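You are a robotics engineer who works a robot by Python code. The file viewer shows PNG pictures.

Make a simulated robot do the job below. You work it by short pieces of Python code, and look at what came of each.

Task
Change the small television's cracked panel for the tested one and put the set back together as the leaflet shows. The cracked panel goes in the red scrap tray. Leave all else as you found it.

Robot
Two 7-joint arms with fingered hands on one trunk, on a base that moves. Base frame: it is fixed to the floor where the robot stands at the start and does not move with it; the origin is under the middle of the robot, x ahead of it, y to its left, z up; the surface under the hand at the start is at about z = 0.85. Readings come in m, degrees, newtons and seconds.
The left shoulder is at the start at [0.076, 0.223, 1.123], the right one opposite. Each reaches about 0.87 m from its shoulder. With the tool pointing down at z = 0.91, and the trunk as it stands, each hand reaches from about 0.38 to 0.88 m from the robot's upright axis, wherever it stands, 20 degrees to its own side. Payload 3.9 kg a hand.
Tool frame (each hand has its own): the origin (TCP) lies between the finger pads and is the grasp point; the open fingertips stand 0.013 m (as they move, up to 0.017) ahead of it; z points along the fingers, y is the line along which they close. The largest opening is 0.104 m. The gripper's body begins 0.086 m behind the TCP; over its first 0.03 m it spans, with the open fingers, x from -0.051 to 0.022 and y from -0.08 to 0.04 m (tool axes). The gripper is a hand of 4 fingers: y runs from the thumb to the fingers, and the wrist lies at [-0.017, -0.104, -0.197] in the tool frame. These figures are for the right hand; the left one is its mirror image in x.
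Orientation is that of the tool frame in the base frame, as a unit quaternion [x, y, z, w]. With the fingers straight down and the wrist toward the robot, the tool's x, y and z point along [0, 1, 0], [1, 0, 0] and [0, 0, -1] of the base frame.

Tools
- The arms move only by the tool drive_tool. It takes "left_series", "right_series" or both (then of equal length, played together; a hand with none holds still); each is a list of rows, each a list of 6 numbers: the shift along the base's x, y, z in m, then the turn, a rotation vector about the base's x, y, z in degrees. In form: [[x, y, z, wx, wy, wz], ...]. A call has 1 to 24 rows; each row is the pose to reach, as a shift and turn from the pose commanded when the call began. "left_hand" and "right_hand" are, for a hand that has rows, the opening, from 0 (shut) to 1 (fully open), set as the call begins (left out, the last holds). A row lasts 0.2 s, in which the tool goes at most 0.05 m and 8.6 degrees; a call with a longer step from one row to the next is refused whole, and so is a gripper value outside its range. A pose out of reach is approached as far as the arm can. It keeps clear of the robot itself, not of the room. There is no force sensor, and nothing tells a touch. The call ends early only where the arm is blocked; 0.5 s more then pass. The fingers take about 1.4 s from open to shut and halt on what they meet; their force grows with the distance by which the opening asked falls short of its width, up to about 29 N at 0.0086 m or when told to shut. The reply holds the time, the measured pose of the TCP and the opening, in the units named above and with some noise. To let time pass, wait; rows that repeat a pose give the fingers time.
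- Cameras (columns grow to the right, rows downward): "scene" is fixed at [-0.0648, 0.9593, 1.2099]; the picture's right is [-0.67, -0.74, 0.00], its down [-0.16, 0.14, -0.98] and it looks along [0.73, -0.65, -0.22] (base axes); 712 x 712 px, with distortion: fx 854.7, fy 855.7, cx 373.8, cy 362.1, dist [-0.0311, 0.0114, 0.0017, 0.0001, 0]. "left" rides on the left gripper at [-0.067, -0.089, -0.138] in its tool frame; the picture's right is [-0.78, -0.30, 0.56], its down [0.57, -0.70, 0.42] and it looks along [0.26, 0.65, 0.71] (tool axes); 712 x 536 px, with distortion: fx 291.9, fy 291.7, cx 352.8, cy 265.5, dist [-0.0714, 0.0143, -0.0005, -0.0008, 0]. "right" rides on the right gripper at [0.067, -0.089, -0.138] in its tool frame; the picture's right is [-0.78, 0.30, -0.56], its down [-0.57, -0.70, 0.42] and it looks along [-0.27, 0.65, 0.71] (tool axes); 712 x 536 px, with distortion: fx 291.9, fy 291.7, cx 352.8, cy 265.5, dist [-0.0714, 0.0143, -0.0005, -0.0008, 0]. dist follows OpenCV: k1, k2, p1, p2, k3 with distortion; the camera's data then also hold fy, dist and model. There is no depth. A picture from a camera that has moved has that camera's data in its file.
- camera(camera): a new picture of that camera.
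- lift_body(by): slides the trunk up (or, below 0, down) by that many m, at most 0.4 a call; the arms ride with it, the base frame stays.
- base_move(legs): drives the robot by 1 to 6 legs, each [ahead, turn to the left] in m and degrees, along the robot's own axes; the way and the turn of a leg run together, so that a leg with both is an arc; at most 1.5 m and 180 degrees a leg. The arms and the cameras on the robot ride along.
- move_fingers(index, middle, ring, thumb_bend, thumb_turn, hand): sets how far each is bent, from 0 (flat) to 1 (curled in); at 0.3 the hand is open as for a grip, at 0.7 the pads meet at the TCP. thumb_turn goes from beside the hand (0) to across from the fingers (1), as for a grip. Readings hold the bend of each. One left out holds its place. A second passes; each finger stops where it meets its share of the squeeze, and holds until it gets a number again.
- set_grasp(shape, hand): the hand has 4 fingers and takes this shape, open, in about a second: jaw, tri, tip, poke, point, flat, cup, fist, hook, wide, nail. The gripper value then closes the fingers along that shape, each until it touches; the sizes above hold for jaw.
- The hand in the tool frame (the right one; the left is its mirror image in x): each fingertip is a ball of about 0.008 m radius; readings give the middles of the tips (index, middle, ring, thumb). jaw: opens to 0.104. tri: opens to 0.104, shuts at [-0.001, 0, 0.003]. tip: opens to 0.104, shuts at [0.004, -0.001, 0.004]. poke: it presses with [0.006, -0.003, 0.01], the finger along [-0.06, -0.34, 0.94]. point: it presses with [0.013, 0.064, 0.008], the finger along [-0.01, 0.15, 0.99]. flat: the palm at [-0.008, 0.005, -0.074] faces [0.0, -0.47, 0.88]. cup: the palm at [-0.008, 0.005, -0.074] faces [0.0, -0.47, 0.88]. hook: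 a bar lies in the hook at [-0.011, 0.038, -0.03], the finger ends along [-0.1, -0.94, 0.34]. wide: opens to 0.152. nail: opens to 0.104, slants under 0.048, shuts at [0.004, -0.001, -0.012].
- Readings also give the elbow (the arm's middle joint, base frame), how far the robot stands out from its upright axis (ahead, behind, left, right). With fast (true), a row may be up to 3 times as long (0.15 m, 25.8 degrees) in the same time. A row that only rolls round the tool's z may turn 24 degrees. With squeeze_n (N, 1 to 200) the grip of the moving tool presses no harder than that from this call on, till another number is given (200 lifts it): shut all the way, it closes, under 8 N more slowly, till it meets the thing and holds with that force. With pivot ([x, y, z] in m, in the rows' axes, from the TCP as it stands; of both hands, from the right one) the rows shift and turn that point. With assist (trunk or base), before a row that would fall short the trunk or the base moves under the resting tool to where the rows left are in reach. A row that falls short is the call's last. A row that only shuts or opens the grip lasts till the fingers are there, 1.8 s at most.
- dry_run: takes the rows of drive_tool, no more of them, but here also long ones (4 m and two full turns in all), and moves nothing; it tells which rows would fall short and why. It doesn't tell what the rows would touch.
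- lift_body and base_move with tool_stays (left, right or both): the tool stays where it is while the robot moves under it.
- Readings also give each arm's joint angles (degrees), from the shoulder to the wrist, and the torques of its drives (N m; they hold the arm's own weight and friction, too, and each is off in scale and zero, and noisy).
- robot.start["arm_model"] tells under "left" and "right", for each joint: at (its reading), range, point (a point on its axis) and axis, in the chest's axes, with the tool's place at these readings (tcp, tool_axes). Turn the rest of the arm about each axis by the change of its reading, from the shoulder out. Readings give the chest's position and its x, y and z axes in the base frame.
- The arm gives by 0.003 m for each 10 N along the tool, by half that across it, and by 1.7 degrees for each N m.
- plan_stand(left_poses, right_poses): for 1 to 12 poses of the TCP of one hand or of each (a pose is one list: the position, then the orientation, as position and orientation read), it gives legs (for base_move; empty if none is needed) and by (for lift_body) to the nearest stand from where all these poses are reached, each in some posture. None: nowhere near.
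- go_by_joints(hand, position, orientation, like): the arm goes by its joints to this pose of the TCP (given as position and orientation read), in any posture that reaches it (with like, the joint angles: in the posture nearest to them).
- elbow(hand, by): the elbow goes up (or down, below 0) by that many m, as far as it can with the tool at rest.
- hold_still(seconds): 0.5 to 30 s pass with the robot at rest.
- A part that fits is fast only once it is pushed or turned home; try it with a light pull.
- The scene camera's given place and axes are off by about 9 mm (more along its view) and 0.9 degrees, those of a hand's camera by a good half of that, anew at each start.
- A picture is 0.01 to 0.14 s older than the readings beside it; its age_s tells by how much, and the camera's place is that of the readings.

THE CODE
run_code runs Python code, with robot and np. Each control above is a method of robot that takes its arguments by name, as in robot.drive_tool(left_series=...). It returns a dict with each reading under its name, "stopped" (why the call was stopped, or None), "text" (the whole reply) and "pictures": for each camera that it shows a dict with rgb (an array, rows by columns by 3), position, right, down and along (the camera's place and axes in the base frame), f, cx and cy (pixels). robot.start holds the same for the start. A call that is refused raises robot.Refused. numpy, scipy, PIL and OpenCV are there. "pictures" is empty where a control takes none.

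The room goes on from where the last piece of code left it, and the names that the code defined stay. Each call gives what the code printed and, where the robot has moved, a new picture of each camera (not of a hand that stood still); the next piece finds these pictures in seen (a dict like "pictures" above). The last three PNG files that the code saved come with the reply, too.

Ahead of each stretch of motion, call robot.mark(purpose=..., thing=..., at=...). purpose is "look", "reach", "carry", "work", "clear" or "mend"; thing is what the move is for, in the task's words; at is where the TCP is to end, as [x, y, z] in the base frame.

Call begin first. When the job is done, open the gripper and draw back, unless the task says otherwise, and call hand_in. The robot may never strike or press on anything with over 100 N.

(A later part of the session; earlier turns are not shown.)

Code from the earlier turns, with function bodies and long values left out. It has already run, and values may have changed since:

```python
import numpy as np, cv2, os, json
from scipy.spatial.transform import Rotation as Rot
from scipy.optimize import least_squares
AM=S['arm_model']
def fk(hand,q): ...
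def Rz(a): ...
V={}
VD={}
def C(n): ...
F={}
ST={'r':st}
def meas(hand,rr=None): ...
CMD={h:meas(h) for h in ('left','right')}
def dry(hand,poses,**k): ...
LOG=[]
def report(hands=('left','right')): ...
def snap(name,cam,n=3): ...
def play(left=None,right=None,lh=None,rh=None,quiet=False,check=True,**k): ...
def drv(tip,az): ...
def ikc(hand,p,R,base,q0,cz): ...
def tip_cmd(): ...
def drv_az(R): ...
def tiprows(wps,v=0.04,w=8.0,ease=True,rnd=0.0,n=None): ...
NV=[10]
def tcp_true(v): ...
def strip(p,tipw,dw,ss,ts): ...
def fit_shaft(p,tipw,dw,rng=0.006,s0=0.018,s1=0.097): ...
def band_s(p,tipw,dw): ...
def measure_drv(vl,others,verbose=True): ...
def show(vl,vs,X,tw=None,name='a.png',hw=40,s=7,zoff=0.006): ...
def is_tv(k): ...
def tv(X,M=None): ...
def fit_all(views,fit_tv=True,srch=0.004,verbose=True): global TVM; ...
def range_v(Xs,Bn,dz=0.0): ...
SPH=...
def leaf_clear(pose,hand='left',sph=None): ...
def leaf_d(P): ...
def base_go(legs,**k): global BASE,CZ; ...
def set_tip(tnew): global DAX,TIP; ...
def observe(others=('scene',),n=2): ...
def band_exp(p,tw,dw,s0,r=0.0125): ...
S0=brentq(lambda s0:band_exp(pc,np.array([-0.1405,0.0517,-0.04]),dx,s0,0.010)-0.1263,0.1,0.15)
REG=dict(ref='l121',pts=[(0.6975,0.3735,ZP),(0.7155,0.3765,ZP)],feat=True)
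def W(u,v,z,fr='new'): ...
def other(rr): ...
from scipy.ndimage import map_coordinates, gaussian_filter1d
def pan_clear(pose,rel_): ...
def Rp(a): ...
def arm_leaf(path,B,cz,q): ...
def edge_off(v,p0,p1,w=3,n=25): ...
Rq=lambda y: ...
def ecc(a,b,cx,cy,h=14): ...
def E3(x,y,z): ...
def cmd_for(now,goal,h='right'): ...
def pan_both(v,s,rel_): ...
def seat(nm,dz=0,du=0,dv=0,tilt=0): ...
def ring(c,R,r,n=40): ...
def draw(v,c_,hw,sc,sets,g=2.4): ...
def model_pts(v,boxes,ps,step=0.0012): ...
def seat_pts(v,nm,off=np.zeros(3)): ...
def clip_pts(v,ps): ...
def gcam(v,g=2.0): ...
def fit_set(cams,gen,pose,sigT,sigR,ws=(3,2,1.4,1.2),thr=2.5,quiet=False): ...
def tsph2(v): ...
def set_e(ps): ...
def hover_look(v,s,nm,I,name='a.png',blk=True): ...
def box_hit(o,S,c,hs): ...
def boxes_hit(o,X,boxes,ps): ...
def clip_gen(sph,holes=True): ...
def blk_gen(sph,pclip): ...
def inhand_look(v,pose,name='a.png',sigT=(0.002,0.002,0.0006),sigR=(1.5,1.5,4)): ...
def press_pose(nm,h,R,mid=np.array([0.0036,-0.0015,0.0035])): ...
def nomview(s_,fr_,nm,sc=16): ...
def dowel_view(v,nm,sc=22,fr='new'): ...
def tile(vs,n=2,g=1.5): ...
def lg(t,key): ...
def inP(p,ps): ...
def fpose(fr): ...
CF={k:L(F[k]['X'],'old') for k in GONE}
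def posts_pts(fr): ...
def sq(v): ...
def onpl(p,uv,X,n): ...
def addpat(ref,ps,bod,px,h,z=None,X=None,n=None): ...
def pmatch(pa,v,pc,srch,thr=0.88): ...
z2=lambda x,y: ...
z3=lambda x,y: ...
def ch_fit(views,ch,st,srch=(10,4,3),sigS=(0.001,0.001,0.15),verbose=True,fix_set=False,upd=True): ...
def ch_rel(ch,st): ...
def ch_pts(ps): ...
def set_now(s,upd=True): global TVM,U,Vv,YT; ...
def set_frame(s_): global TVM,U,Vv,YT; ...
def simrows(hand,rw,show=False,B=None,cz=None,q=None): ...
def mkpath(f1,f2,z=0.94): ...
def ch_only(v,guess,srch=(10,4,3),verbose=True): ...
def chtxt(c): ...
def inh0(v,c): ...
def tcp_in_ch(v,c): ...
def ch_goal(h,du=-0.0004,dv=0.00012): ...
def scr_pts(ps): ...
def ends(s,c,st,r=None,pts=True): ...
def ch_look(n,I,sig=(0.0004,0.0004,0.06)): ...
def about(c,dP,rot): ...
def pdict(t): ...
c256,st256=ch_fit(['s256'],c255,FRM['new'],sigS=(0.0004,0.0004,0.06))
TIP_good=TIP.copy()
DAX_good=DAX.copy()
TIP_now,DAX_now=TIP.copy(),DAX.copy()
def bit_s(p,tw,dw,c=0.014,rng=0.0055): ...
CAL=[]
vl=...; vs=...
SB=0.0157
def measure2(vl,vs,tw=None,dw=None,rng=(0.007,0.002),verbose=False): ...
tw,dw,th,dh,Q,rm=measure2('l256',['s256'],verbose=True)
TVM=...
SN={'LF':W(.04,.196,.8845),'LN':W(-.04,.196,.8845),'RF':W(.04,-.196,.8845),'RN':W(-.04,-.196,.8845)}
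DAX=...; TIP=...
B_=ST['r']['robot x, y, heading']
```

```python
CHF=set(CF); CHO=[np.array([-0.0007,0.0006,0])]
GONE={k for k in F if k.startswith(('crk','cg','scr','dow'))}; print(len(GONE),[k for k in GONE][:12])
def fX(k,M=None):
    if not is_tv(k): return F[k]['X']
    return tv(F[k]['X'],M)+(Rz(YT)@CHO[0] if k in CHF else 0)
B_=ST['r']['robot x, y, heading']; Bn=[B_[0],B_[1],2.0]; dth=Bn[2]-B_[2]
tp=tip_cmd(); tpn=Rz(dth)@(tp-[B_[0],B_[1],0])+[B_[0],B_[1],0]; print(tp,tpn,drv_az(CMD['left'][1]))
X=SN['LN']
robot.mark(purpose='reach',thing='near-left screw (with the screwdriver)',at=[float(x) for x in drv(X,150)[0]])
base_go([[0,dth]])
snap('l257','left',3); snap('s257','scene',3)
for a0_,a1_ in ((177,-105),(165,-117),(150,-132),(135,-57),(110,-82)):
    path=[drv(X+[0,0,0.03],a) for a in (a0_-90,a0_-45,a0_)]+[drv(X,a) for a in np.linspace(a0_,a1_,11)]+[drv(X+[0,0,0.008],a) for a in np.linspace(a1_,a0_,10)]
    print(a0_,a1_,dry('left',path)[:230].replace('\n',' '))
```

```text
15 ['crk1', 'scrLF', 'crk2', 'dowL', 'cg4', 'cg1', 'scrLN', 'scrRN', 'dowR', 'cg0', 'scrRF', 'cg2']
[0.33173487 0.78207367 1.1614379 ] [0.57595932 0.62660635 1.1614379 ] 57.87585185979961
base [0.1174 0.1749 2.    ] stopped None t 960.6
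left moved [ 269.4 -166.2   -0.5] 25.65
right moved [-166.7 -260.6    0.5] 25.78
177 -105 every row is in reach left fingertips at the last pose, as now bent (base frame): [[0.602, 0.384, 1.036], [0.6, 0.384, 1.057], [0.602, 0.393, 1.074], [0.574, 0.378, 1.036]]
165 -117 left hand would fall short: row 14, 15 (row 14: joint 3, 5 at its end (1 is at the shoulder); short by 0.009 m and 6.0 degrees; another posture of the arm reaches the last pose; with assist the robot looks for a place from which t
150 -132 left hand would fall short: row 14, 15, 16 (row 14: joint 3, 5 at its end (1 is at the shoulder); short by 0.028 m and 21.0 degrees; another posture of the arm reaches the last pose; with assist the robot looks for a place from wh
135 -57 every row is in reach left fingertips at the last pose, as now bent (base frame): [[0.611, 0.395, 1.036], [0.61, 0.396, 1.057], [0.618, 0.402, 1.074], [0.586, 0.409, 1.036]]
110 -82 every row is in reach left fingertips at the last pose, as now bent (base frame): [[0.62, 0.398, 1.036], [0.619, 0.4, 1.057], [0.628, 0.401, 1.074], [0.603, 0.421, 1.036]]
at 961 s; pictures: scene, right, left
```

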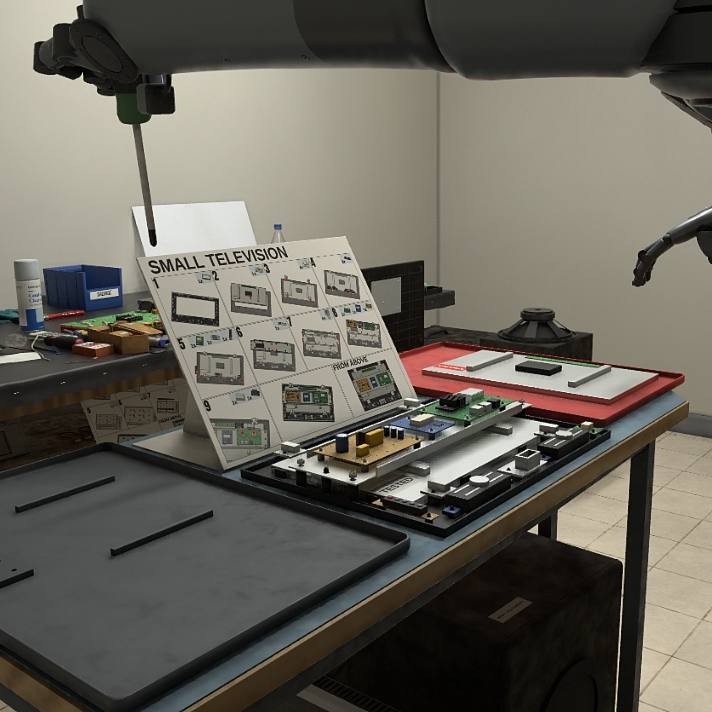

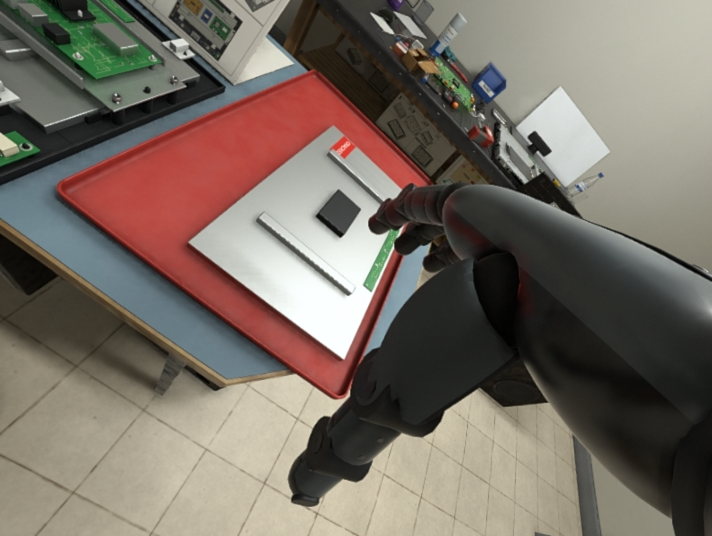

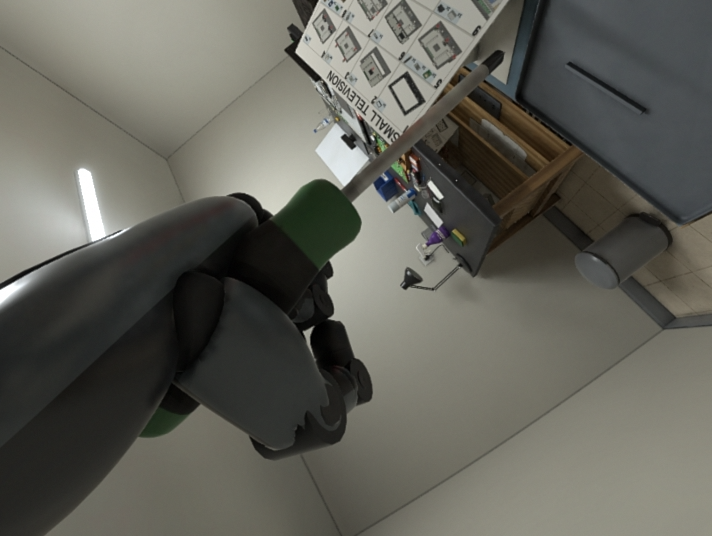

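```python
def measure3(vl,vs,verbose=False):
    """measure2 with a wide first search and a check of its quality"""
    pt,Rt=tcp_true(vl); Q=[float(fit_shaft(C(v),pt+Rt@TIP,Rt@DAX,0.008)[2]) for v in [vl]+list(vs)]
    tw,dw,th,dh,_,rm=measure2(vl,vs,rng=(0.008,0.003),verbose=verbose)
    if min(Q)<1.6 or rm>5 or np.linalg.norm(th-TIP)>0.02: raise RuntimeError('shaft fit doubtful %s %.1f %s %s'%(Q,rm,th,TIP))
    return tw,dw,th,dh
VD['l257']=np.zeros(6); fit_all(['l257'],fit_tv=False)
tw,dw,th,dh=measure3('l257',['s257'],True); print(th,dh); TIP,DAX=th.copy(),dh.copy()
A0,A1=180,-102
rw=tiprows([(X+[-0.01,0.08,0.13],115,0.03,6),(X+[0,0.005,0.045],172,0.02,6),(X+[0,0,0.028],A0,0.01,4)],rnd=0.7)
print(len(rw),simrows('left',rw),np.round(min(leaf_clear(r_) for r_ in rw),3))
rr=play(left=rw)
NV[0]=257; REG.clear(); REG['feat']=True
vl,vs=observe(n=3); fit_all([vl],fit_tv=False); tw,dw,th,dh=measure3(vl,vs,True); print(np.round((tw-X)*1e3,1),np.round(dw,3),th,dh)
show(vl,vs,X+[0,0,0.00325],tw)
```

```text
l257 tv 0 med 0.00 static 34 med 0.06 (array([-0. ,  0.3,  0.7]), array([-0.03,  0.02, -0.08]))
TVM [-0.7808 -0.0013 -0.0106]
l257 Q [1.9 1.7] [0.0, 1.0, 0.57] res [ 1.3  0.4 -1.7 -1.7 -0.6  0.4] sd [2.65 1.28 0.28]
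[-0.14273466  0.04608694 -0.04615267] [-0.90063423  0.38472471  0.20210118]
28 (np.float64(27.99), 2, 130, [81, 9, -145, 4, -67, 113, 170]) 0.171
time_s: 965.2
left_position: [0.598, 0.5473, 1.1653]
left_orientation: [-0.575, -0.521, -0.26, 0.575]
left_width: 0.0136
left_shape: fingers
left_bend: [0.98, 1.0, 1.0, 1.0, 0.99]
left_fingertips: [[-0.0083, -0.0025, -0.0539], [0.0111, -0.0096, -0.0565], [0.0297, -0.0099, -0.0609], [-0.0058, -0.0123, -0.027]]
left_joint angles: [-65.6, 147.0, 57.4, 120.4, 58.7, -105.0, 36.8]
left_joint torques: [12.63, -1.94, 6.87, -2.96, -1.3, -0.74, 0.06]
left_elbow: [0.3469, 0.5772, 1.4105]
left hand out of reach, approached as far as the arm can: row 1 (row 1: joint 1, 2 at its end (1 is at the shoulder); short by 0.017 m and 5.0 degrees)
right_position: [0.6032, -0.325, 1.0305]
right_orientation: [0.615, 0.789, 0.001, 0.0]
right_width: 0.1348
right_shape: wide
right_bend: [0.21, 0.21, 0.2, 0.12, 0.97]
right_fingertips: [[0.0135, 0.0744, -0.0071], [-0.0109, 0.0752, -0.0062], [-0.0355, 0.0757, -0.0091], [0.0003, -0.0739, -0.0056]]
right_joint angles: [79.5, 119.9, -102.5, 114.3, 109.3, -28.9, -12.6]
right_joint torques: [7.93, 4.85, 9.24, -3.31, -0.76, 0.69, -0.05]
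right_elbow: [0.1855, -0.3195, 1.3699]
left joints allow a turn about the tool's z of: [30.0, 0.0]
trunk travel left (down, up): [-0.722, 0.218]
robot x, y, heading: [0.1174, 0.1749, 1.9]
stands out: [0.567, 0.237, 0.473, 0.593]
chest position: [0.1177, 0.1734, 1.2694]
chest axes: [[0.9994, 0.0352, -0.0001], [-0.0352, 0.9994, 0.0001], [0.0001, -0.0001, 1.0]]
Traceback (most recent call last):
  File "code374", line 12, in <module>
    rr=play(left=rw)
  File "code16", line 21, in play
    raise RuntimeError('ended early')
RuntimeError: ended early
at 965 s; pictures: scene, left
```

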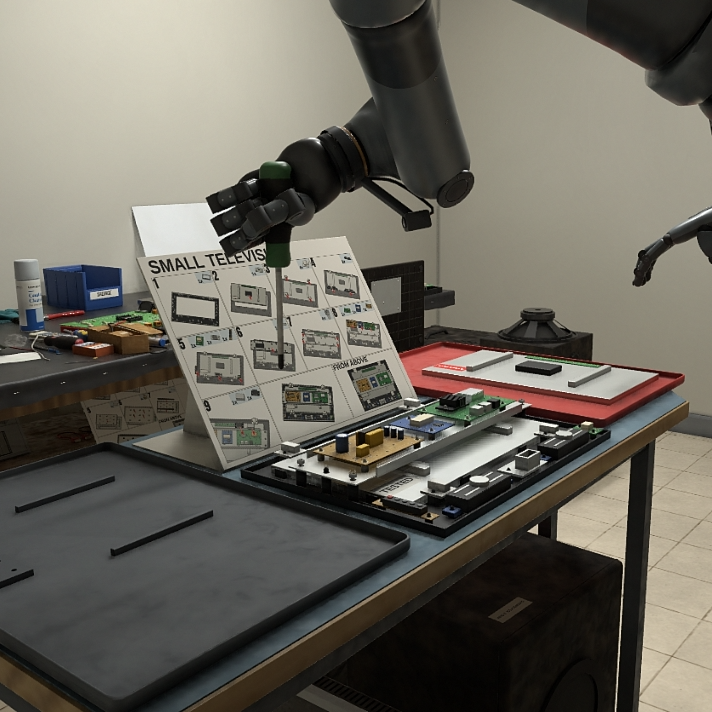

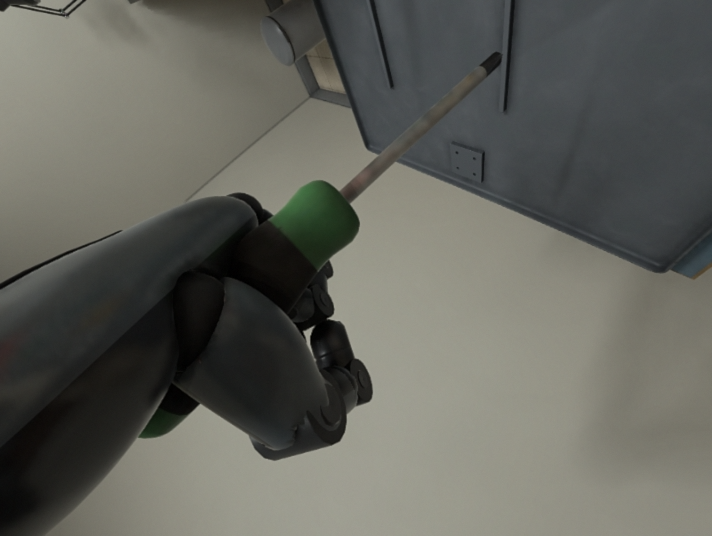

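```python
for i in (20,21,22,23,24,25,26,27,28,70,71,73,75,76,107,108,109,111,112,141,142,144,178,179,180,183,184,185,len(LOG)-3,len(LOG)-2,len(LOG)-1):
    d=pdict(LOG[i]); R=Rot.from_quat(d['left_orientation']).as_matrix(); print(i,round(drv_az(R)),np.round(d['left_position'],2),np.round(d['left_joint angles']).astype(int),np.round(d['left_elbow'],2))
print(AM['left']['range']); print(tip_cmd(),drv_az(CMD['left'][1]),CMD['left'][1]@DAX)
for a in (60,100,140,180):
    print(a,dry('left',[drv(X+[0,0.03,0.08],min(a,100)),drv(X+[0,0,0.03],a)])[:200])
```

```text
20 -56 [0.63 0.37 1.12] [  97   66 -128   77 -144  -93  146] [0.39 0.6  1.37]
21 -93 [0.61 0.32 1.03] [  99   38 -136   60 -164 -101  133] [0.46 0.49 1.35]
22 -93 [0.61 0.32 1.02] [  98   37 -136   59 -164 -101  132] [0.46 0.49 1.35]
23 43 [0.67 0.43 1.02] [  76   74 -116  125  -20  -64   36] [0.35 0.64 1.3 ]
24 177 [0.56 0.4  1.02] [ 102   20 -130   70  131 -115   88] [0.48 0.4  1.34]
25 48 [0.67 0.43 1.03] [  97   67 -137  127  -12  -71   48] [0.38 0.61 1.36]
26 -93 [0.61 0.32 1.03] [  99   38 -136   60 -164 -101  132] [0.46 0.49 1.34]
27 27 [0.68 0.41 1.03] [  75   80 -115  121  -39  -43   43] [0.32 0.66 1.31]
28 177 [0.56 0.4  1.03] [ 103   18 -133   70  133 -115   87] [0.48 0.39 1.34]
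70 83 [0.64 0.46 1.06] [  44   49  -74  115  -13 -111   12] [0.36 0.59 1.15]
71 12 [0.77 0.41 1.06] [ 36  70 -58 100 -52  -7  28] [0.29 0.66 1.2 ]
73 -88 [0.69 0.33 1.03] [ 58  35 -55  27 -51 116 -44] [0.44 0.51 1.18]
75 110 [0.68 0.47 1.02] [  72   42  -95   91   36 -115   37] [0.46 0.52 1.24]
76 -82 [0.7  0.33 1.03] [  89   40 -125   43 -165 -100  134] [0.47 0.49 1.3 ]
107 -38 [0.75 0.36 1.09] [ 109   64 -136   82 -146  -56  141] [0.4  0.57 1.41]
108 -83 [ 0.69 -0.14  1.09] [ 109   64 -136   82 -146  -56  141] [0.6  0.25 1.41]
109 -137 [ 0.65 -0.04  1.03] [  92   42 -138   46 -165 -109  121] [0.6  0.16 1.32]
111 3 [ 0.78 -0.    1.02] [  79   80 -119  117  -14  -56   30] [0.61 0.35 1.32]
112 144 [0.66 0.05 1.02] [  94   25 -139   53  136 -115   71] [0.55 0.08 1.31]
141 29 [0.83 0.03 1.06] [  92   70 -131  112    4  -77   45] [0.61 0.3  1.35]
142 -71 [ 0.8  -0.05  1.04] [  86   69 -125   62 -144  -69  143] [0.62 0.29 1.33]
144 121 [0.76 0.08 1.02] [  86   27 -132   49   99 -115   57] [0.57 0.1  1.28]
178 -78 [ 0.71 -0.1   1.1 ] [ 100   72 -130   80 -142  -65  144] [0.61 0.29 1.38]
179 -41 [0.76 0.32 1.1 ] [ 100   72 -130   80 -142  -65  144] [0.44 0.57 1.38]
180 -69 [0.71 0.33 1.04] [  86   56 -125   53 -154  -97  142] [0.49 0.52 1.31]
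183 78 [0.72 0.47 1.03] [  69   65 -107  111    2  -99   42] [0.44 0.57 1.27]
184 24 [0.68 0.61 1.3 ] [ 121  144 -122  116  -44   21   39] [0.13 0.65 1.29]
185 58 [0.35 0.85 1.3 ] [ 120  144 -122  116  -44   21   40] [-0.13  0.58  1.29]
352 32 [0.61 0.68 1.3 ] [ 120  144 -120  116  -44   21   41] [0.06 0.65 1.29]
353 107 [0.6  0.55 1.17] [ -66  147   57  121   58 -105   37] [0.34 0.58 1.41]
354 108 [0.6  0.55 1.17] [ -66  147   57  120   59 -105   37] [0.35 0.58 1.41]
[[-66.0, 170.0], [-23.0, 147.0], [-147.0, 147.0], [2.0, 144.0], [-164.0, 164.0], [-115.0, 115.0], [-172.0, 172.0]]
[0.60725262 0.47085271 1.02856134] 107.77558202513242 [-0.00531108 -0.00350902 -0.99997974]
60 left hand would fall short: row 2 (row 2: joint 1, 2 at its end (1 is at the shoulder); short by 0.05 m and 0.0 degrees; another posture of the arm reaches the last pose; with assist the robot looks f
100 left hand would fall short: row 1, 2 (row 1: joint 1, 2 at its end (1 is at the shoulder); short by 0.09 m and 8.0 degrees; another posture of the arm reaches the last pose; with assist the robot look
140 left hand would fall short: row 1, 2 (row 1: joint 1, 2 at its end (1 is at the shoulder); short by 0.09 m and 8.0 degrees; another posture of the arm reaches the last pose; with assist the robot look
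180 left hand would fall short: row 1, 2 (row 1: joint 1, 2 at its end (1 is at the shoulder); short by 0.09 m and 8.0 degrees; another posture of the arm reaches the last pose; with assist the robot look
at 965 s; pictures: scene
```

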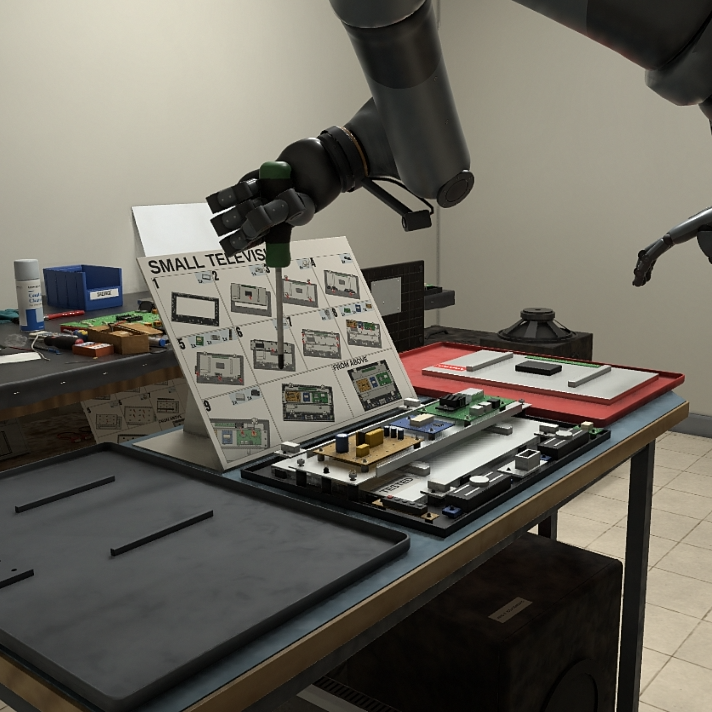

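```python
def fkw(hand,q):
    B=ST['r']['robot x, y, heading']; a,b,_=fk(hand,q); return Rz(B[2])@a+[B[0],B[1],ST['r']['chest position'][2]],Rz(B[2])@b
qn=np.array(ST['r']['left_joint angles']); Bq=ST['r']['robot x, y, heading']; cz=ST['r']['chest position'][2]
print(fkw('left',qn)[0],meas('left')[0])
t0=tip_cmd()
for lab,T_,a in [('here',t0,105),('here',t0,60),('here',t0,30),('hover',X+[0,0.02,0.08],100),('hover',X+[0,0.02,0.08],60),('hover',X+[0,0.02,0.08],30)]:
    ps=drv(T_,a); e,qt=ikc('left',*ps,Bq,np.array([100,70,-130,120,20,-80,40.]),cz); e,qt=ikc('left',*ps,Bq,qt,cz)
    P=[fkw('left',qn+(qt-qn)*f) for f in np.linspace(0,1,21)]; tips=np.array([p+R@TIP for p,R in P])
    print(lab,a,round(e,2),np.round(qt),'tip min z %.3f'%tips[:,2].min(),'mid',np.round(tips[10],2),'leaf %.3f'%min(min(leaf_clear(p_),leaf_d(p_[0]+p_[1]@TIP)) for p_ in P),'tilt %.0f'%max(np.degrees(np.arccos(-(R@DAX)[2])) for p,R in P))
for a in (40,20,0,-20):
    for dz in (0.0,0.06):
        path=[drv(t0+[0,0.0,dz],a),drv(X+[0,0.02,0.08],a+10),drv(X+[0,0,0.04],100),drv(X+[0,0,0.03],180)]
        print(a,dz,dry('left',path)[:150].replace('\n',' '))
```

```text
[0.59960082 0.54830309 1.1646228 ] [0.598  0.5473 1.1653]
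code376:9: RuntimeWarning: invalid value encountered in arccos
  print(lab,a,round(e,2),np.round(qt),'tip min z %.3f'%tips[:,2].min(),'mid',np.round(tips[10],2),'leaf %.3f'%min(min(leaf_clear(p_),leaf_d(p_[0]+p_[1]@TIP)) for p_ in P),'tilt %.0f'%max(np.degrees(np.arccos(-(R@DAX)[2])) for p,R in P))
here 105 0.0 [ 120.   70. -131.  130.   57. -103.   42.] tip min z 0.995 mid [0.57 0.65 1.04] leaf 0.251 tilt 23
here 60 0.0 [ 101.   97. -120.  140.   11.  -70.   12.] tip min z 1.028 mid [0.58 0.69 1.1 ] leaf 0.242 tilt 14
here 30 0.0 [  95.  109. -118.  137.   -5.  -30.    3.] tip min z 1.028 mid [0.61 0.69 1.13] leaf 0.237 tilt 13
hover 100 0.0 [ 112.   53. -127.  124.   59. -102.   52.] tip min z 0.940 mid [0.59 0.62 1.  ] leaf 0.212 tilt 31
hover 60 0.0 [  98.   75. -122.  134.   11.  -81.   26.] tip min z 0.964 mid [0.59 0.68 1.05] leaf 0.196 tilt 15
hover 30 0.0 [ 102.   87. -133.  132.  -16.  -46.   24.] tip min z 0.965 mid [0.63 0.69 1.08] leaf 0.187 tilt 18
40 0.0 left hand would fall short: row 3, 4 (row 3: joint 1, 2 at its end (1 is at the shoulder); short by 0.06 m and 43.0 degrees; another posture of the ar
40 0.06 left hand would fall short: row 3, 4 (row 3: joint 1, 2 at its end (1 is at the shoulder); short by 0.06 m and 42.0 degrees; another posture of the ar
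20 0.0 left hand would fall short: row 3, 4 (row 3: joint 1, 2 at its end (1 is at the shoulder); short by 0.058 m and 48.0 degrees; another posture of the a
20 0.06 left hand would fall short: row 3, 4 (row 3: joint 1, 2 at its end (1 is at the shoulder); short by 0.06 m and 48.0 degrees; another posture of the ar
0 0.0 every row is in reach left fingertips at the last pose, as now bent (base frame): [[0.597, 0.387, 1.057], [0.595, 0.388, 1.077], [0.597, 0.395, 1.095]
0 0.06 left hand would fall short: row 2, 4 (row 2: the arm can't take that pose from this posture; short by 0.099 m and 8.0 degrees; another posture of the 
-20 0.0 left hand would fall short: row 3, 4 (row 3: joint 2, 5 at its end (1 is at the shoulder); short by 0.094 m and 89.0 degrees; another posture of the a
-20 0.06 left hand would fall short: row 4 (row 4: the arm would meet the robot's body; short by 0.068 m and 55.0 degrees; another posture of the arm reaches t
at 965 s; pictures: scene
```

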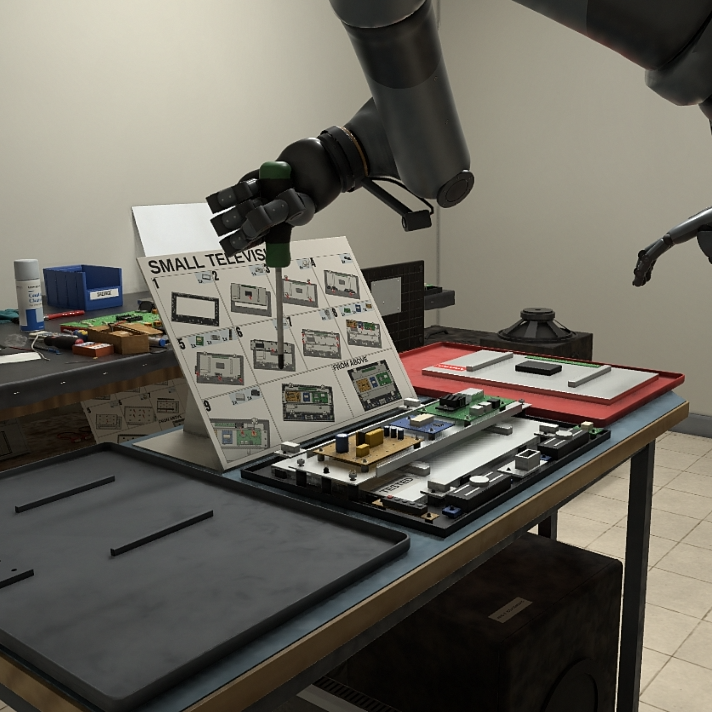

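```python
ps=drv(X+[-0.003,0.04,0.115],108); e,qt=ikc('left',*ps,Bq,np.array([112,60,-128,126,58,-102,47.]),cz); print(e,np.round(qt))
robot.mark(purpose='mend',thing='left arm posture, on the way to the near-left screw',at=[float(x) for x in ps[0]])
rr=other(robot.go_by_joints(hand='left',position=[float(x) for x in ps[0]],orientation=[float(x) for x in Rot.from_matrix(ps[1]).as_quat()],like=[float(x) for x in qt]))
CMD['left']=ps; CMD['right']=CMD['right']; report(['left'])
rw=tiprows([(X+[0,0.004,0.042],172,0.014,7),(X+[0,0,0.028],180,0.01,4)],rnd=0.7)
print(len(rw),simrows('left',rw),np.round(min(leaf_clear(r_) for r_ in rw),3),dry('left',rw)[:200])
print(dry('left',[rw[len(rw)//2],rw[-1]]+[drv(X,a) for a in np.linspace(180,-102,11)]+[drv(X+[0,0,0.008],a) for a in np.linspace(-102,180,10)])[:200])
```

```text
6.945926520675175e-06 [ 115.   58. -125.  124.   66. -106.   50.]
Traceback (most recent call last):
  File "code377", line 3, in <module>
    rr=other(robot.go_by_joints(hand='left',position=[float(x) for x in ps[0]],orientation=[float(x) for x in Rot.from_matrix(ps[1]).as_quat()],like=[float(x) for x in qt]))
             ~~~~~~~~~~~~~~~~~~^^^^^^^^^^^^^^^^^^^^^^^^^^^^^^^^^^^^^^^^^^^^^^^^^^^^^^^^^^^^^^^^^^^^^^^^^^^^^^^^^^^^^^^^^^^^^^^^^^^^^^^^^^^^^^^^^^^^^^^^^^^^^^^^^^^^^^^^^^^^^
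Refused: it found no way there; nothing moved
at 965 s; pictures: scene
```

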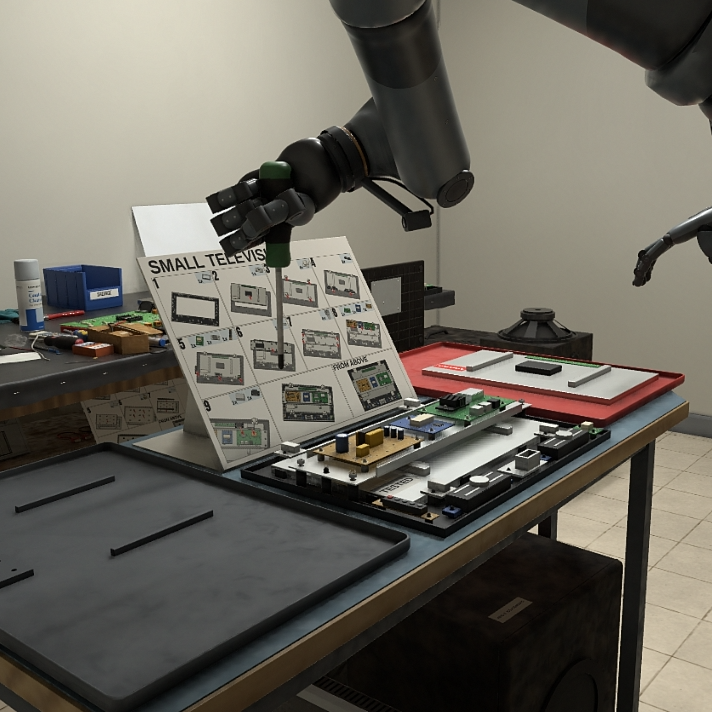

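```python
def jswing(qt):
    P=[fkw('left',qn+(qt-qn)*f) for f in np.linspace(0,1,21)]; T=np.array([p for p,R in P]); a,b=T[0],T[-1]; f=np.clip((T-a)@(b-a)/max((b-a)@(b-a),1e-9),0,1)
    tips=np.array([p+R@TIP for p,R in P])
    return np.linalg.norm(T-(a+f[:,None]*(b-a)),axis=1).max(),min(a[2],b[2])-T[:,2].min(),tips[:,2].min(),min(min(leaf_clear(p_),leaf_d(p_[0]+p_[1]@TIP)) for p_ in P)
out=[]
for dy in (0.04,0.09,0.14,0.2):
    for dz in (0.10,0.14,0.19):
        for a in (30,50,70,90):
            ps=drv(X+[-0.005,dy,dz],a); seen_=set()
            for q0_ in ([100,70,-130,120,20,-80,40.],[60,80,-90,130,0,-70,0.]):
                e,qt=ikc('left',*ps,Bq,np.array(q0_),cz); e,qt=ikc('left',*ps,Bq,qt,cz)
                if e<0.05 and qt[1]<108: out.append((np.round(jswing(qt),3).tolist(),dy,dz,a,np.round(qt).astype(int).tolist()))
for o in sorted(out)[:25]: print(o)
```

```text
([0.163, 0.0, 1.028, 0.262], 0.2, 0.19, 90, [70, 99, -78, 131, 29, -90, 7])
([0.167, 0.0, 1.024, 0.262], 0.2, 0.14, 70, [57, 106, -77, 133, 14, -65, 7])
([0.172, 0.0, 1.028, 0.245], 0.04, 0.19, 30, [70, 102, -79, 142, 17, -43, -10])
([0.178, 0.0, 1.024, 0.224], 0.04, 0.14, 30, [64, 99, -82, 139, 3, -43, -2])
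([0.179, 0.0, 0.984, 0.26], 0.2, 0.1, 70, [42, 101, -67, 130, 8, -66, 10])
([0.184, 0.0, 1.024, 0.228], 0.09, 0.14, 30, [63, 107, -83, 136, -1, -32, 2])
([0.184, 0.0, 1.024, 0.262], 0.2, 0.14, 90, [65, 96, -81, 130, 23, -89, 12])
([0.187, 0.0, 0.984, 0.207], 0.04, 0.1, 30, [59, 95, -84, 136, -6, -43, 3])
([0.188, 0.0, 1.028, 0.262], 0.14, 0.19, 70, [68, 101, -75, 138, 24, -77, 2])
([0.191, 0.0, 1.028, 0.249], 0.04, 0.19, 50, [71, 93, -76, 142, 20, -71, -3])
([0.192, 0.0, 0.984, 0.21], 0.09, 0.1, 30, [57, 103, -84, 133, -12, -32, 9])
([0.192, 0.0, 1.028, 0.25], 0.09, 0.19, 50, [69, 103, -78, 141, 19, -60, -3])
([0.193, 0.0, 1.028, 0.262], 0.2, 0.19, 90, [106, 99, -117, 131, 30, -87, 12])
([0.196, 0.0, 1.024, 0.229], 0.09, 0.14, 50, [64, 99, -82, 139, 8, -60, 3])
([0.197, 0.001, 1.024, 0.227], 0.04, 0.14, 50, [65, 90, -80, 140, 10, -71, 2])
([0.199, 0.0, 0.984, 0.223], 0.14, 0.1, 50, [49, 103, -75, 133, -1, -50, 8])
([0.2, 0.0, 1.024, 0.239], 0.14, 0.14, 50, [63, 107, -83, 136, 6, -50, 4])
([0.203, 0.0, 0.984, 0.212], 0.09, 0.1, 50, [58, 96, -82, 136, 1, -61, 7])
([0.205, 0.0, 1.028, 0.262], 0.14, 0.19, 90, [75, 91, -80, 133, 31, -101, 10])
([0.206, 0.0, 0.984, 0.21], 0.04, 0.1, 50, [61, 86, -83, 137, 3, -71, 5])
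([0.206, 0.0, 0.984, 0.262], 0.2, 0.1, 90, [60, 93, -82, 128, 18, -89, 16])
([0.209, 0.007, 1.023, 0.262], 0.2, 0.14, 90, [100, 96, -120, 130, 25, -85, 18])
([0.21, 0.0, 1.024, 0.249], 0.14, 0.14, 70, [61, 97, -78, 136, 15, -77, 7])
([0.213, 0.0, 1.028, 0.243], 0.04, 0.19, 30, [105, 103, -117, 141, 12, -40, -4])
([0.215, 0.0, 1.028, 0.257], 0.09, 0.19, 70, [71, 92, -76, 139, 24, -88, 3])
at 965 s; pictures: none, as the robot has not moved
```

```python
ps=drv(X+[-0.005,0.04,0.14],30); qt=[64,99,-82,139,3,-43,-2]
robot.mark(purpose='mend',thing='left arm posture, on the way to the near-left screw',at=[float(x) for x in ps[0]])
rr=other(robot.go_by_joints(hand='left',position=[float(x) for x in ps[0]],orientation=[float(x) for x in Rot.from_matrix(ps[1]).as_quat()],like=[float(x) for x in qt]))
CMD['left']=ps; report(['left'])
rw=tiprows([(X+[0,0.015,0.075],90,0.014,7.5),(X+[0,0.002,0.036],172,0.014,7.5),(X+[0,0,0.028],180,0.01,4)],rnd=0.7)
print(len(rw),simrows('left',rw),np.round(min(leaf_clear(r_) for r_ in rw),3),dry('left',rw)[:200])
print(dry('left',[rw[len(rw)//2],rw[-1]]+[drv(X,a) for a in np.linspace(180,-102,11)]+[drv(X+[0,0,0.008],a) for a in np.linspace(-102,180,10)])[:200])
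```

```text
Traceback (most recent call last):
  File "code379", line 3, in <module>
    rr=other(robot.go_by_joints(hand='left',position=[float(x) for x in ps[0]],orientation=[float(x) for x in Rot.from_matrix(ps[1]).as_quat()],like=[float(x) for x in qt]))
             ~~~~~~~~~~~~~~~~~~^^^^^^^^^^^^^^^^^^^^^^^^^^^^^^^^^^^^^^^^^^^^^^^^^^^^^^^^^^^^^^^^^^^^^^^^^^^^^^^^^^^^^^^^^^^^^^^^^^^^^^^^^^^^^^^^^^^^^^^^^^^^^^^^^^^^^^^^^^^^^
Refused: it found no way there; nothing moved
at 965 s; pictures: scene
```

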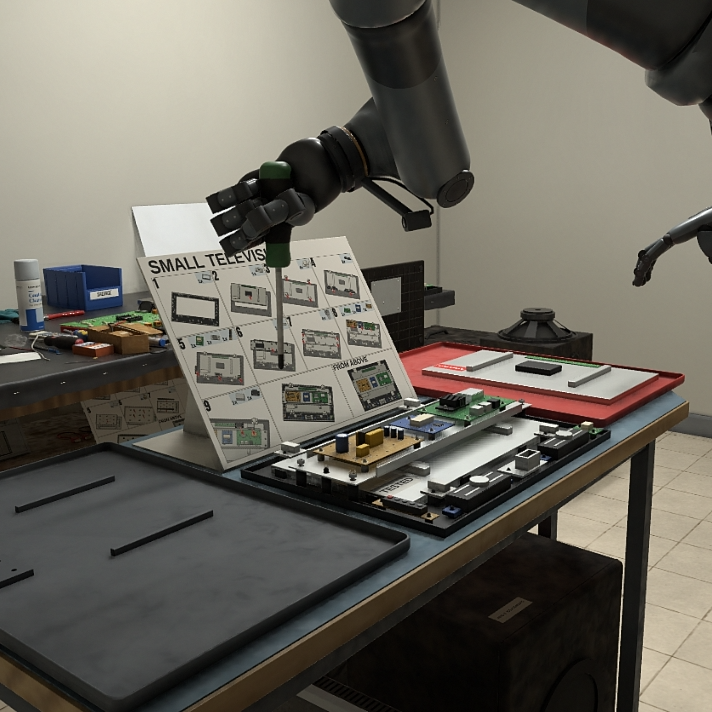

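```python
good=[]
for aw in (60,45,30,15):
    for dP in ((0,0,0),(-0.04,0,0),(-0.04,0.06,0.0),(0,0.08,0.03),(0,0.12,0.08),(-0.06,0.0,-0.04)):
        rw=tiprows([(t0+dP,aw,0.035,8.2),(X+[0,0.01,0.05],95,0.035,8.2)],ease=False,rnd=0.5)
        if len(rw)>24: continue
        tx=dry('left',rw); ok='every row' in tx
        if ok: good.append((aw,dP,len(rw)))
        print(aw,dP,len(rw),'OK' if ok else tx[28:130].replace('\n',' '))
```

```text
60 (0, 0, 0) 11 row 9, 10, 11 (row 9: joint 1, 2 at its end (1 is at the shoulder); short by 0.008 m and 2.0 degrees; 
60 (-0.04, 0, 0) 11 row 10, 11 (row 10: joint 1, 2 at its end (1 is at the shoulder); short by 0.027 m and 8.0 degrees; an
60 (-0.04, 0.06, 0.0) 11 row 10, 11 (row 10: joint 1, 2 at its end (1 is at the shoulder); short by 0.028 m and 6.0 degrees; an
60 (0, 0.08, 0.03) 12 row 10, 11, 12 (row 10: joint 1, 2 at its end (1 is at the shoulder); short by 0.003 m and 1.0 degrees
60 (0, 0.12, 0.08) 14 row 12, 13, 14 (row 12: joint 1, 2 at its end (1 is at the shoulder); short by 0.009 m and 1.0 degrees
60 (-0.06, 0.0, -0.04) 11 row 9, 10, 11 (row 9: joint 1, 2 at its end (1 is at the shoulder); short by 0.005 m and 2.0 degrees; 
45 (0, 0, 0) 14 row 12, 13, 14 (row 12: joint 1, 2 at its end (1 is at the shoulder); short by 0.012 m and 5.0 degrees
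45 (-0.04, 0, 0) 14 row 12, 13, 14 (row 12: joint 1, 2 at its end (1 is at the shoulder); short by 0.008 m and 3.0 degrees
45 (-0.04, 0.06, 0.0) 14 row 13, 14 (row 13: joint 1, 2 at its end (1 is at the shoulder); short by 0.025 m and 8.0 degrees; an
45 (0, 0.08, 0.03) 14 row 13, 14 (row 13: joint 1, 2 at its end (1 is at the shoulder); short by 0.029 m and 8.0 degrees; an
45 (0, 0.12, 0.08) 16 row 15, 16 (row 15: joint 1, 2 at its end (1 is at the shoulder); short by 0.035 m and 6.0 degrees; an
45 (-0.06, 0.0, -0.04) 14 row 12, 13, 14 (row 12: joint 1, 2 at its end (1 is at the shoulder); short by 0.008 m and 4.0 degrees
30 (0, 0, 0) 18 row 16, 17, 18 (row 16: joint 1, 2 at its end (1 is at the shoulder); short by 0.015 m and 8.0 degrees
30 (-0.04, 0, 0) 18 row 16, 17, 18 (row 16: joint 1, 2 at its end (1 is at the shoulder); short by 0.011 m and 7.0 degrees
30 (-0.04, 0.06, 0.0) 18 row 16, 17, 18 (row 16: joint 1, 2 at its end (1 is at the shoulder); short by 0.008 m and 4.0 degrees
30 (0, 0.08, 0.03) 18 row 16, 17, 18 (row 16: joint 1, 2 at its end (1 is at the shoulder); short by 0.007 m and 3.0 degrees
30 (0, 0.12, 0.08) 18 row 17, 18 (row 17: joint 1, 2 at its end (1 is at the shoulder); short by 0.032 m and 8.0 degrees; an
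30 (-0.06, 0.0, -0.04) 18 row 16, 17, 18 (row 16: joint 1, 2 at its end (1 is at the shoulder); short by 0.009 m and 8.0 degrees
15 (0, 0, 0) 22 row 19, 20, 21, 22 (row 19: joint 1, 2 at its end (1 is at the shoulder); short by 0.005 m and 3.0 deg
15 (-0.04, 0, 0) 22 row 20, 21, 22 (row 20: joint 1, 2 at its end (1 is at the shoulder); short by 0.014 m and 9.0 degrees
15 (-0.04, 0.06, 0.0) 22 OK
15 (0, 0.08, 0.03) 22 row 20, 21, 22 (row 20: joint 1, 2 at its end (1 is at the shoulder); short by 0.013 m and 5.0 degrees
15 (0, 0.12, 0.08) 22 row 20, 21, 22 (row 20: joint 1, 2 at its end (1 is at the shoulder); short by 0.007 m and 2.0 degrees
15 (-0.06, 0.0, -0.04) 22 row 19, 20, 21, 22 (row 19: joint 1, 2 at its end (1 is at the shoulder); short by 0.003 m and 3.0 deg
at 965 s; pictures: scene
```

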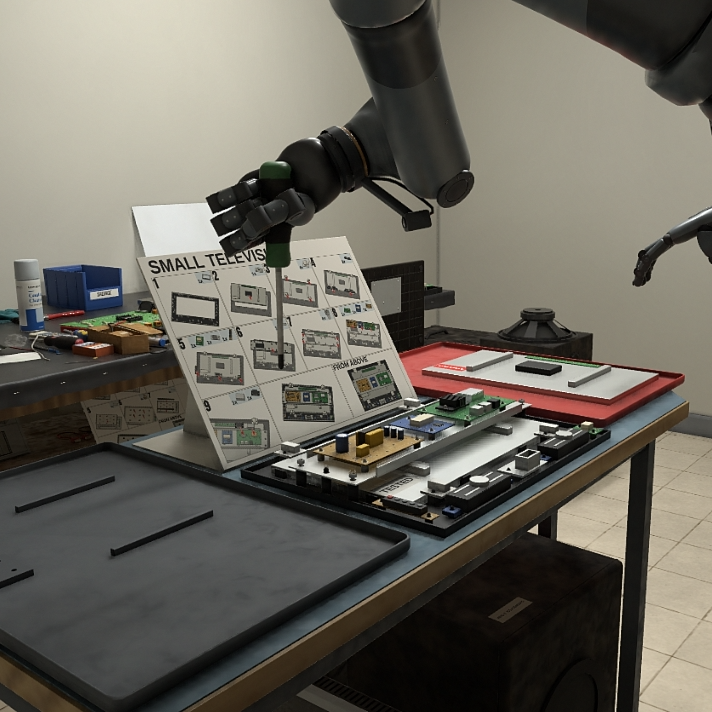

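```python
rw=tiprows([(t0+(-0.04,0.06,0.0),15,0.035,8.2),(X+[0,0.01,0.05],95,0.035,8.2)],ease=False,rnd=0.5)
print(min(leaf_clear(r_) for r_ in rw))
robot.mark(purpose='mend',thing='left arm posture, on the way to the near-left screw',at=[float(x) for x in rw[-1][0]])
rr=play(left=rw)
rw=tiprows([(X+[0,0.002,0.032],172,0.014,7.5),(X+[0,0,0.028],180,0.01,4)],rnd=0.7)
print(len(rw),simrows('left',rw),np.round(min(leaf_clear(r_) for r_ in rw),3),dry('left',rw)[:200])
print(dry('left',[rw[len(rw)//2],rw[-1]]+[drv(X,a) for a in np.linspace(180,-102,11)]+[drv(X+[0,0,0.008],a) for a in np.linspace(-102,180,10)])[:200])
```

```text
0.20142638437457416
left p [0.6246 0.4652 1.0729] err mm [-3.2  1.7  1.4] deg [ 0.13 -0.11 -0.03] w 0.0136 q [25.8, 27.7, -41.7, 108.6, -32.2, -115.1, -18.4] tq [12.29, 2.03, 5.28, 5.81, -1.3, 0.16, 0.08]
t 971.3 stopped None chest [0.1177, 0.1736, 1.2697]
14 (np.float64(10.4), 2, 70, [100, -21, 145, 54, -155, -113, 35]) 0.171 left hand would fall short: row 6, 7, 8, 9, 10, 11, 12, 13, 14 (row 6: the arm would meet the robot's body; short by 0.009 m and 6.0 degrees; another posture of the arm reaches the last pose; with ass
left hand would fall short: row 1, 2, 3, 4, 5, 22, 23 (row 1: the arm would meet the robot's body; short by 0.03 m and 23.0 degrees; another posture of the arm reaches the last pose; with assist the r
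at 971 s; pictures: scene, left
```

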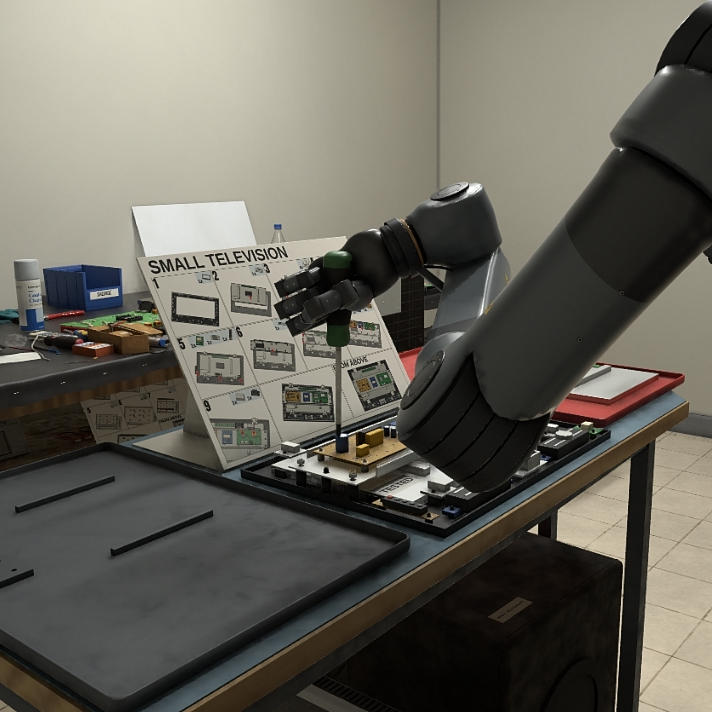

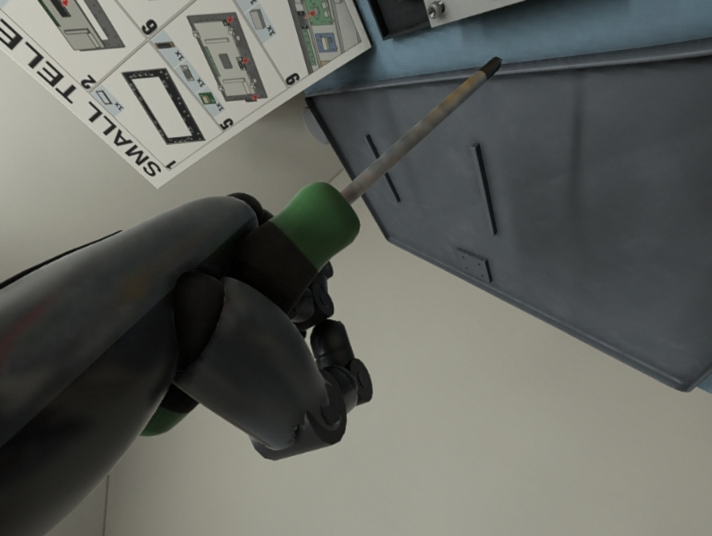

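```python
el=ST['r']['left_elbow']; print(el)
rr=other(robot.elbow(hand='left',by=round(1.33-el[2],3))); report(['left']); print(rr['left_elbow'])
rw=tiprows([(X+[0,0.002,0.032],172,0.014,7.5),(X+[0,0,0.028],180,0.01,4)],rnd=0.7)
print(len(rw),simrows('left',rw),np.round(min(leaf_clear(r_) for r_ in rw),3),dry('left',rw)[:200])
print(dry('left',[rw[len(rw)//2],rw[-1]]+[drv(X,a) for a in np.linspace(180,-102,11)]+[drv(X+[0,0,0.008],a) for a in np.linspace(-102,180,10)])[:200])
```

```text
[0.3282, 0.5066, 1.0426]
left p [0.6248 0.465  1.0729] err mm [-3.   1.5  1.4] deg [ 0.13 -0.11 -0.03] w 0.0136 q [25.8, 27.7, -41.7, 108.6, -32.2, -115.1, -18.4] tq [12.58, 1.74, 5.33, 5.75, -1.32, 0.18, 0.06]
t 972.1 stopped None chest [0.1178, 0.1734, 1.2697]
[0.331, 0.5107, 1.0414]
14 (np.float64(10.4), 2, 70, [100, -21, 145, 54, -155, -113, 35]) 0.171 left hand would fall short: row 6, 7, 8, 9, 10, 11, 12, 13, 14 (row 6: the arm would meet the robot's body; short by 0.009 m and 6.0 degrees; another posture of the arm reaches the last pose; with ass
left hand would fall short: row 1, 2, 3, 4, 5, 22, 23 (row 1: the arm would meet the robot's body; short by 0.03 m and 23.0 degrees; another posture of the arm reaches the last pose; with assist the r
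at 972 s; pictures: scene
```

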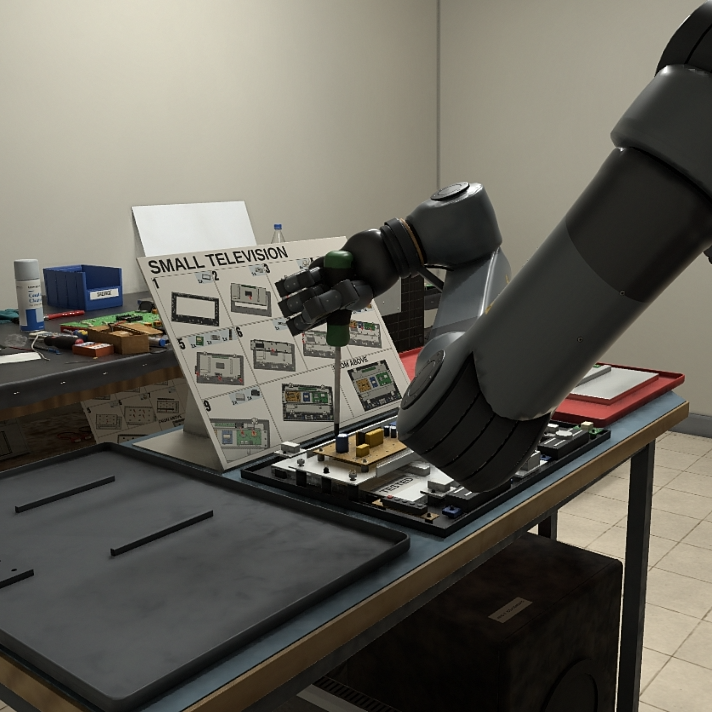

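```python
vl,vs=observe(n=3); fit_all([vl],fit_tv=False); tw,dw,th,dh=measure3(vl,vs,True); print(np.round((tw-X)*1e3,1),np.round(dw,3),th,dh); TIP,DAX=th.copy(),dh.copy()
robot.mark(purpose='reach',thing='near-left screw (with the screwdriver)',at=[float(x) for x in drv(X,62)[0]])
rw=tiprows([(X+[0,0,0.018],62,0.01,6)]); print(len(rw),simrows('left',rw))
rr=play(left=rw); el=rr['left_elbow']; print(el)
if el[2]<1.27:
    rr=other(robot.elbow(hand='left',by=round(1.33-el[2],3))); report(['left']); print(rr['left_elbow'])
print(dry('left',[drv(X,a) for a in np.linspace(62,-102,8)]+[drv(X+[0,0,0.008],a) for a in np.linspace(-102,180,10)]+[drv(X,a) for a in np.linspace(150,-102,6)])[:200])
vl,vs=observe(n=3); fit_all([vl],fit_tv=False); tw,dw,th,dh=measure3(vl,vs,True); print(np.round((tw-X)*1e3,1),np.round(dw,3),th,dh)
show(vl,vs,X+[0,0,0.00325],tw)
```

```text
l135 tv 0 med 0.00 static 16 med 0.07 (array([-0.2, -0.8,  0.2]), array([-0.23, -0.02,  0.02]))
TVM [-0.7808 -0.0013 -0.0106]
l135 Q [1.8 1.2] [0.02, 1.0, 0.07] res [ 0.  -0.  -0.1  0.  -0. ] sd [0.24 0.2  1.15]
[ 0.9 13.6 49.2] [ 0.016  0.017 -1.   ] [-0.14220443  0.04953912 -0.04322132] [-0.89175641  0.39732525  0.21657137]
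7 (np.float64(0.0), 3, 6, [9, 27, -36, 118, -32, -80, -36])
left p [0.6654 0.4384 1.0406] err mm [-1.5  1.2  1. ] deg [-0.16 -0.12  0.32] w 0.0139 q [14.6, 37.1, -41.7, 119.7, -25.8, -84.0, -26.7] tq [9.96, 2.98, 5.98, 6.56, -1.46, 0.33, 0.07]
t 974.0 stopped None chest [0.1177, 0.1734, 1.2697]
[0.2697, 0.555, 1.0425]
left p [0.6656 0.4383 1.0406] err mm [-1.3  1.1  1. ] deg [-0.16 -0.12  0.32] w 0.0138 q [90.0, 65.0, -121.7, 128.2, 10.1, -85.8, 32.5] tq [13.15, 4.12, 7.12, 0.38, -1.06, -0.67, 0.03]
t 976.4 stopped None chest [0.1156, 0.1729, 1.2696]
[0.4048, 0.5961, 1.3333]
every row is in reach
left fingertips at the last pose, as now bent (base frame): [[0.608, 0.36, 1.028], [0.6, 0.358, 1.045], [0.6, 0.361, 1.067], [0.609, 0.332, 1.027]]
l136 tv 16 med 0.64 static 38 med 0.20 (array([-1.6, -0.9,  0.5]), array([-0.14,  0.06,  0.07]))
TVM [-0.7808 -0.0013 -0.0106]
l136 Q [2.  1.4] [0.42, 1.0, 0.43] res [-0.  -0.  -0.2 -0.3  0.1  0.1  0.2] sd [0.36 0.17 0.26]
[ 8.  -0.4 17.8] [ 0.032  0.001 -0.999] [-0.13837079  0.05545166 -0.03868291] [-0.87846637  0.41699467  0.23326439]
at 976 s; pictures: scene, left, a.png
```

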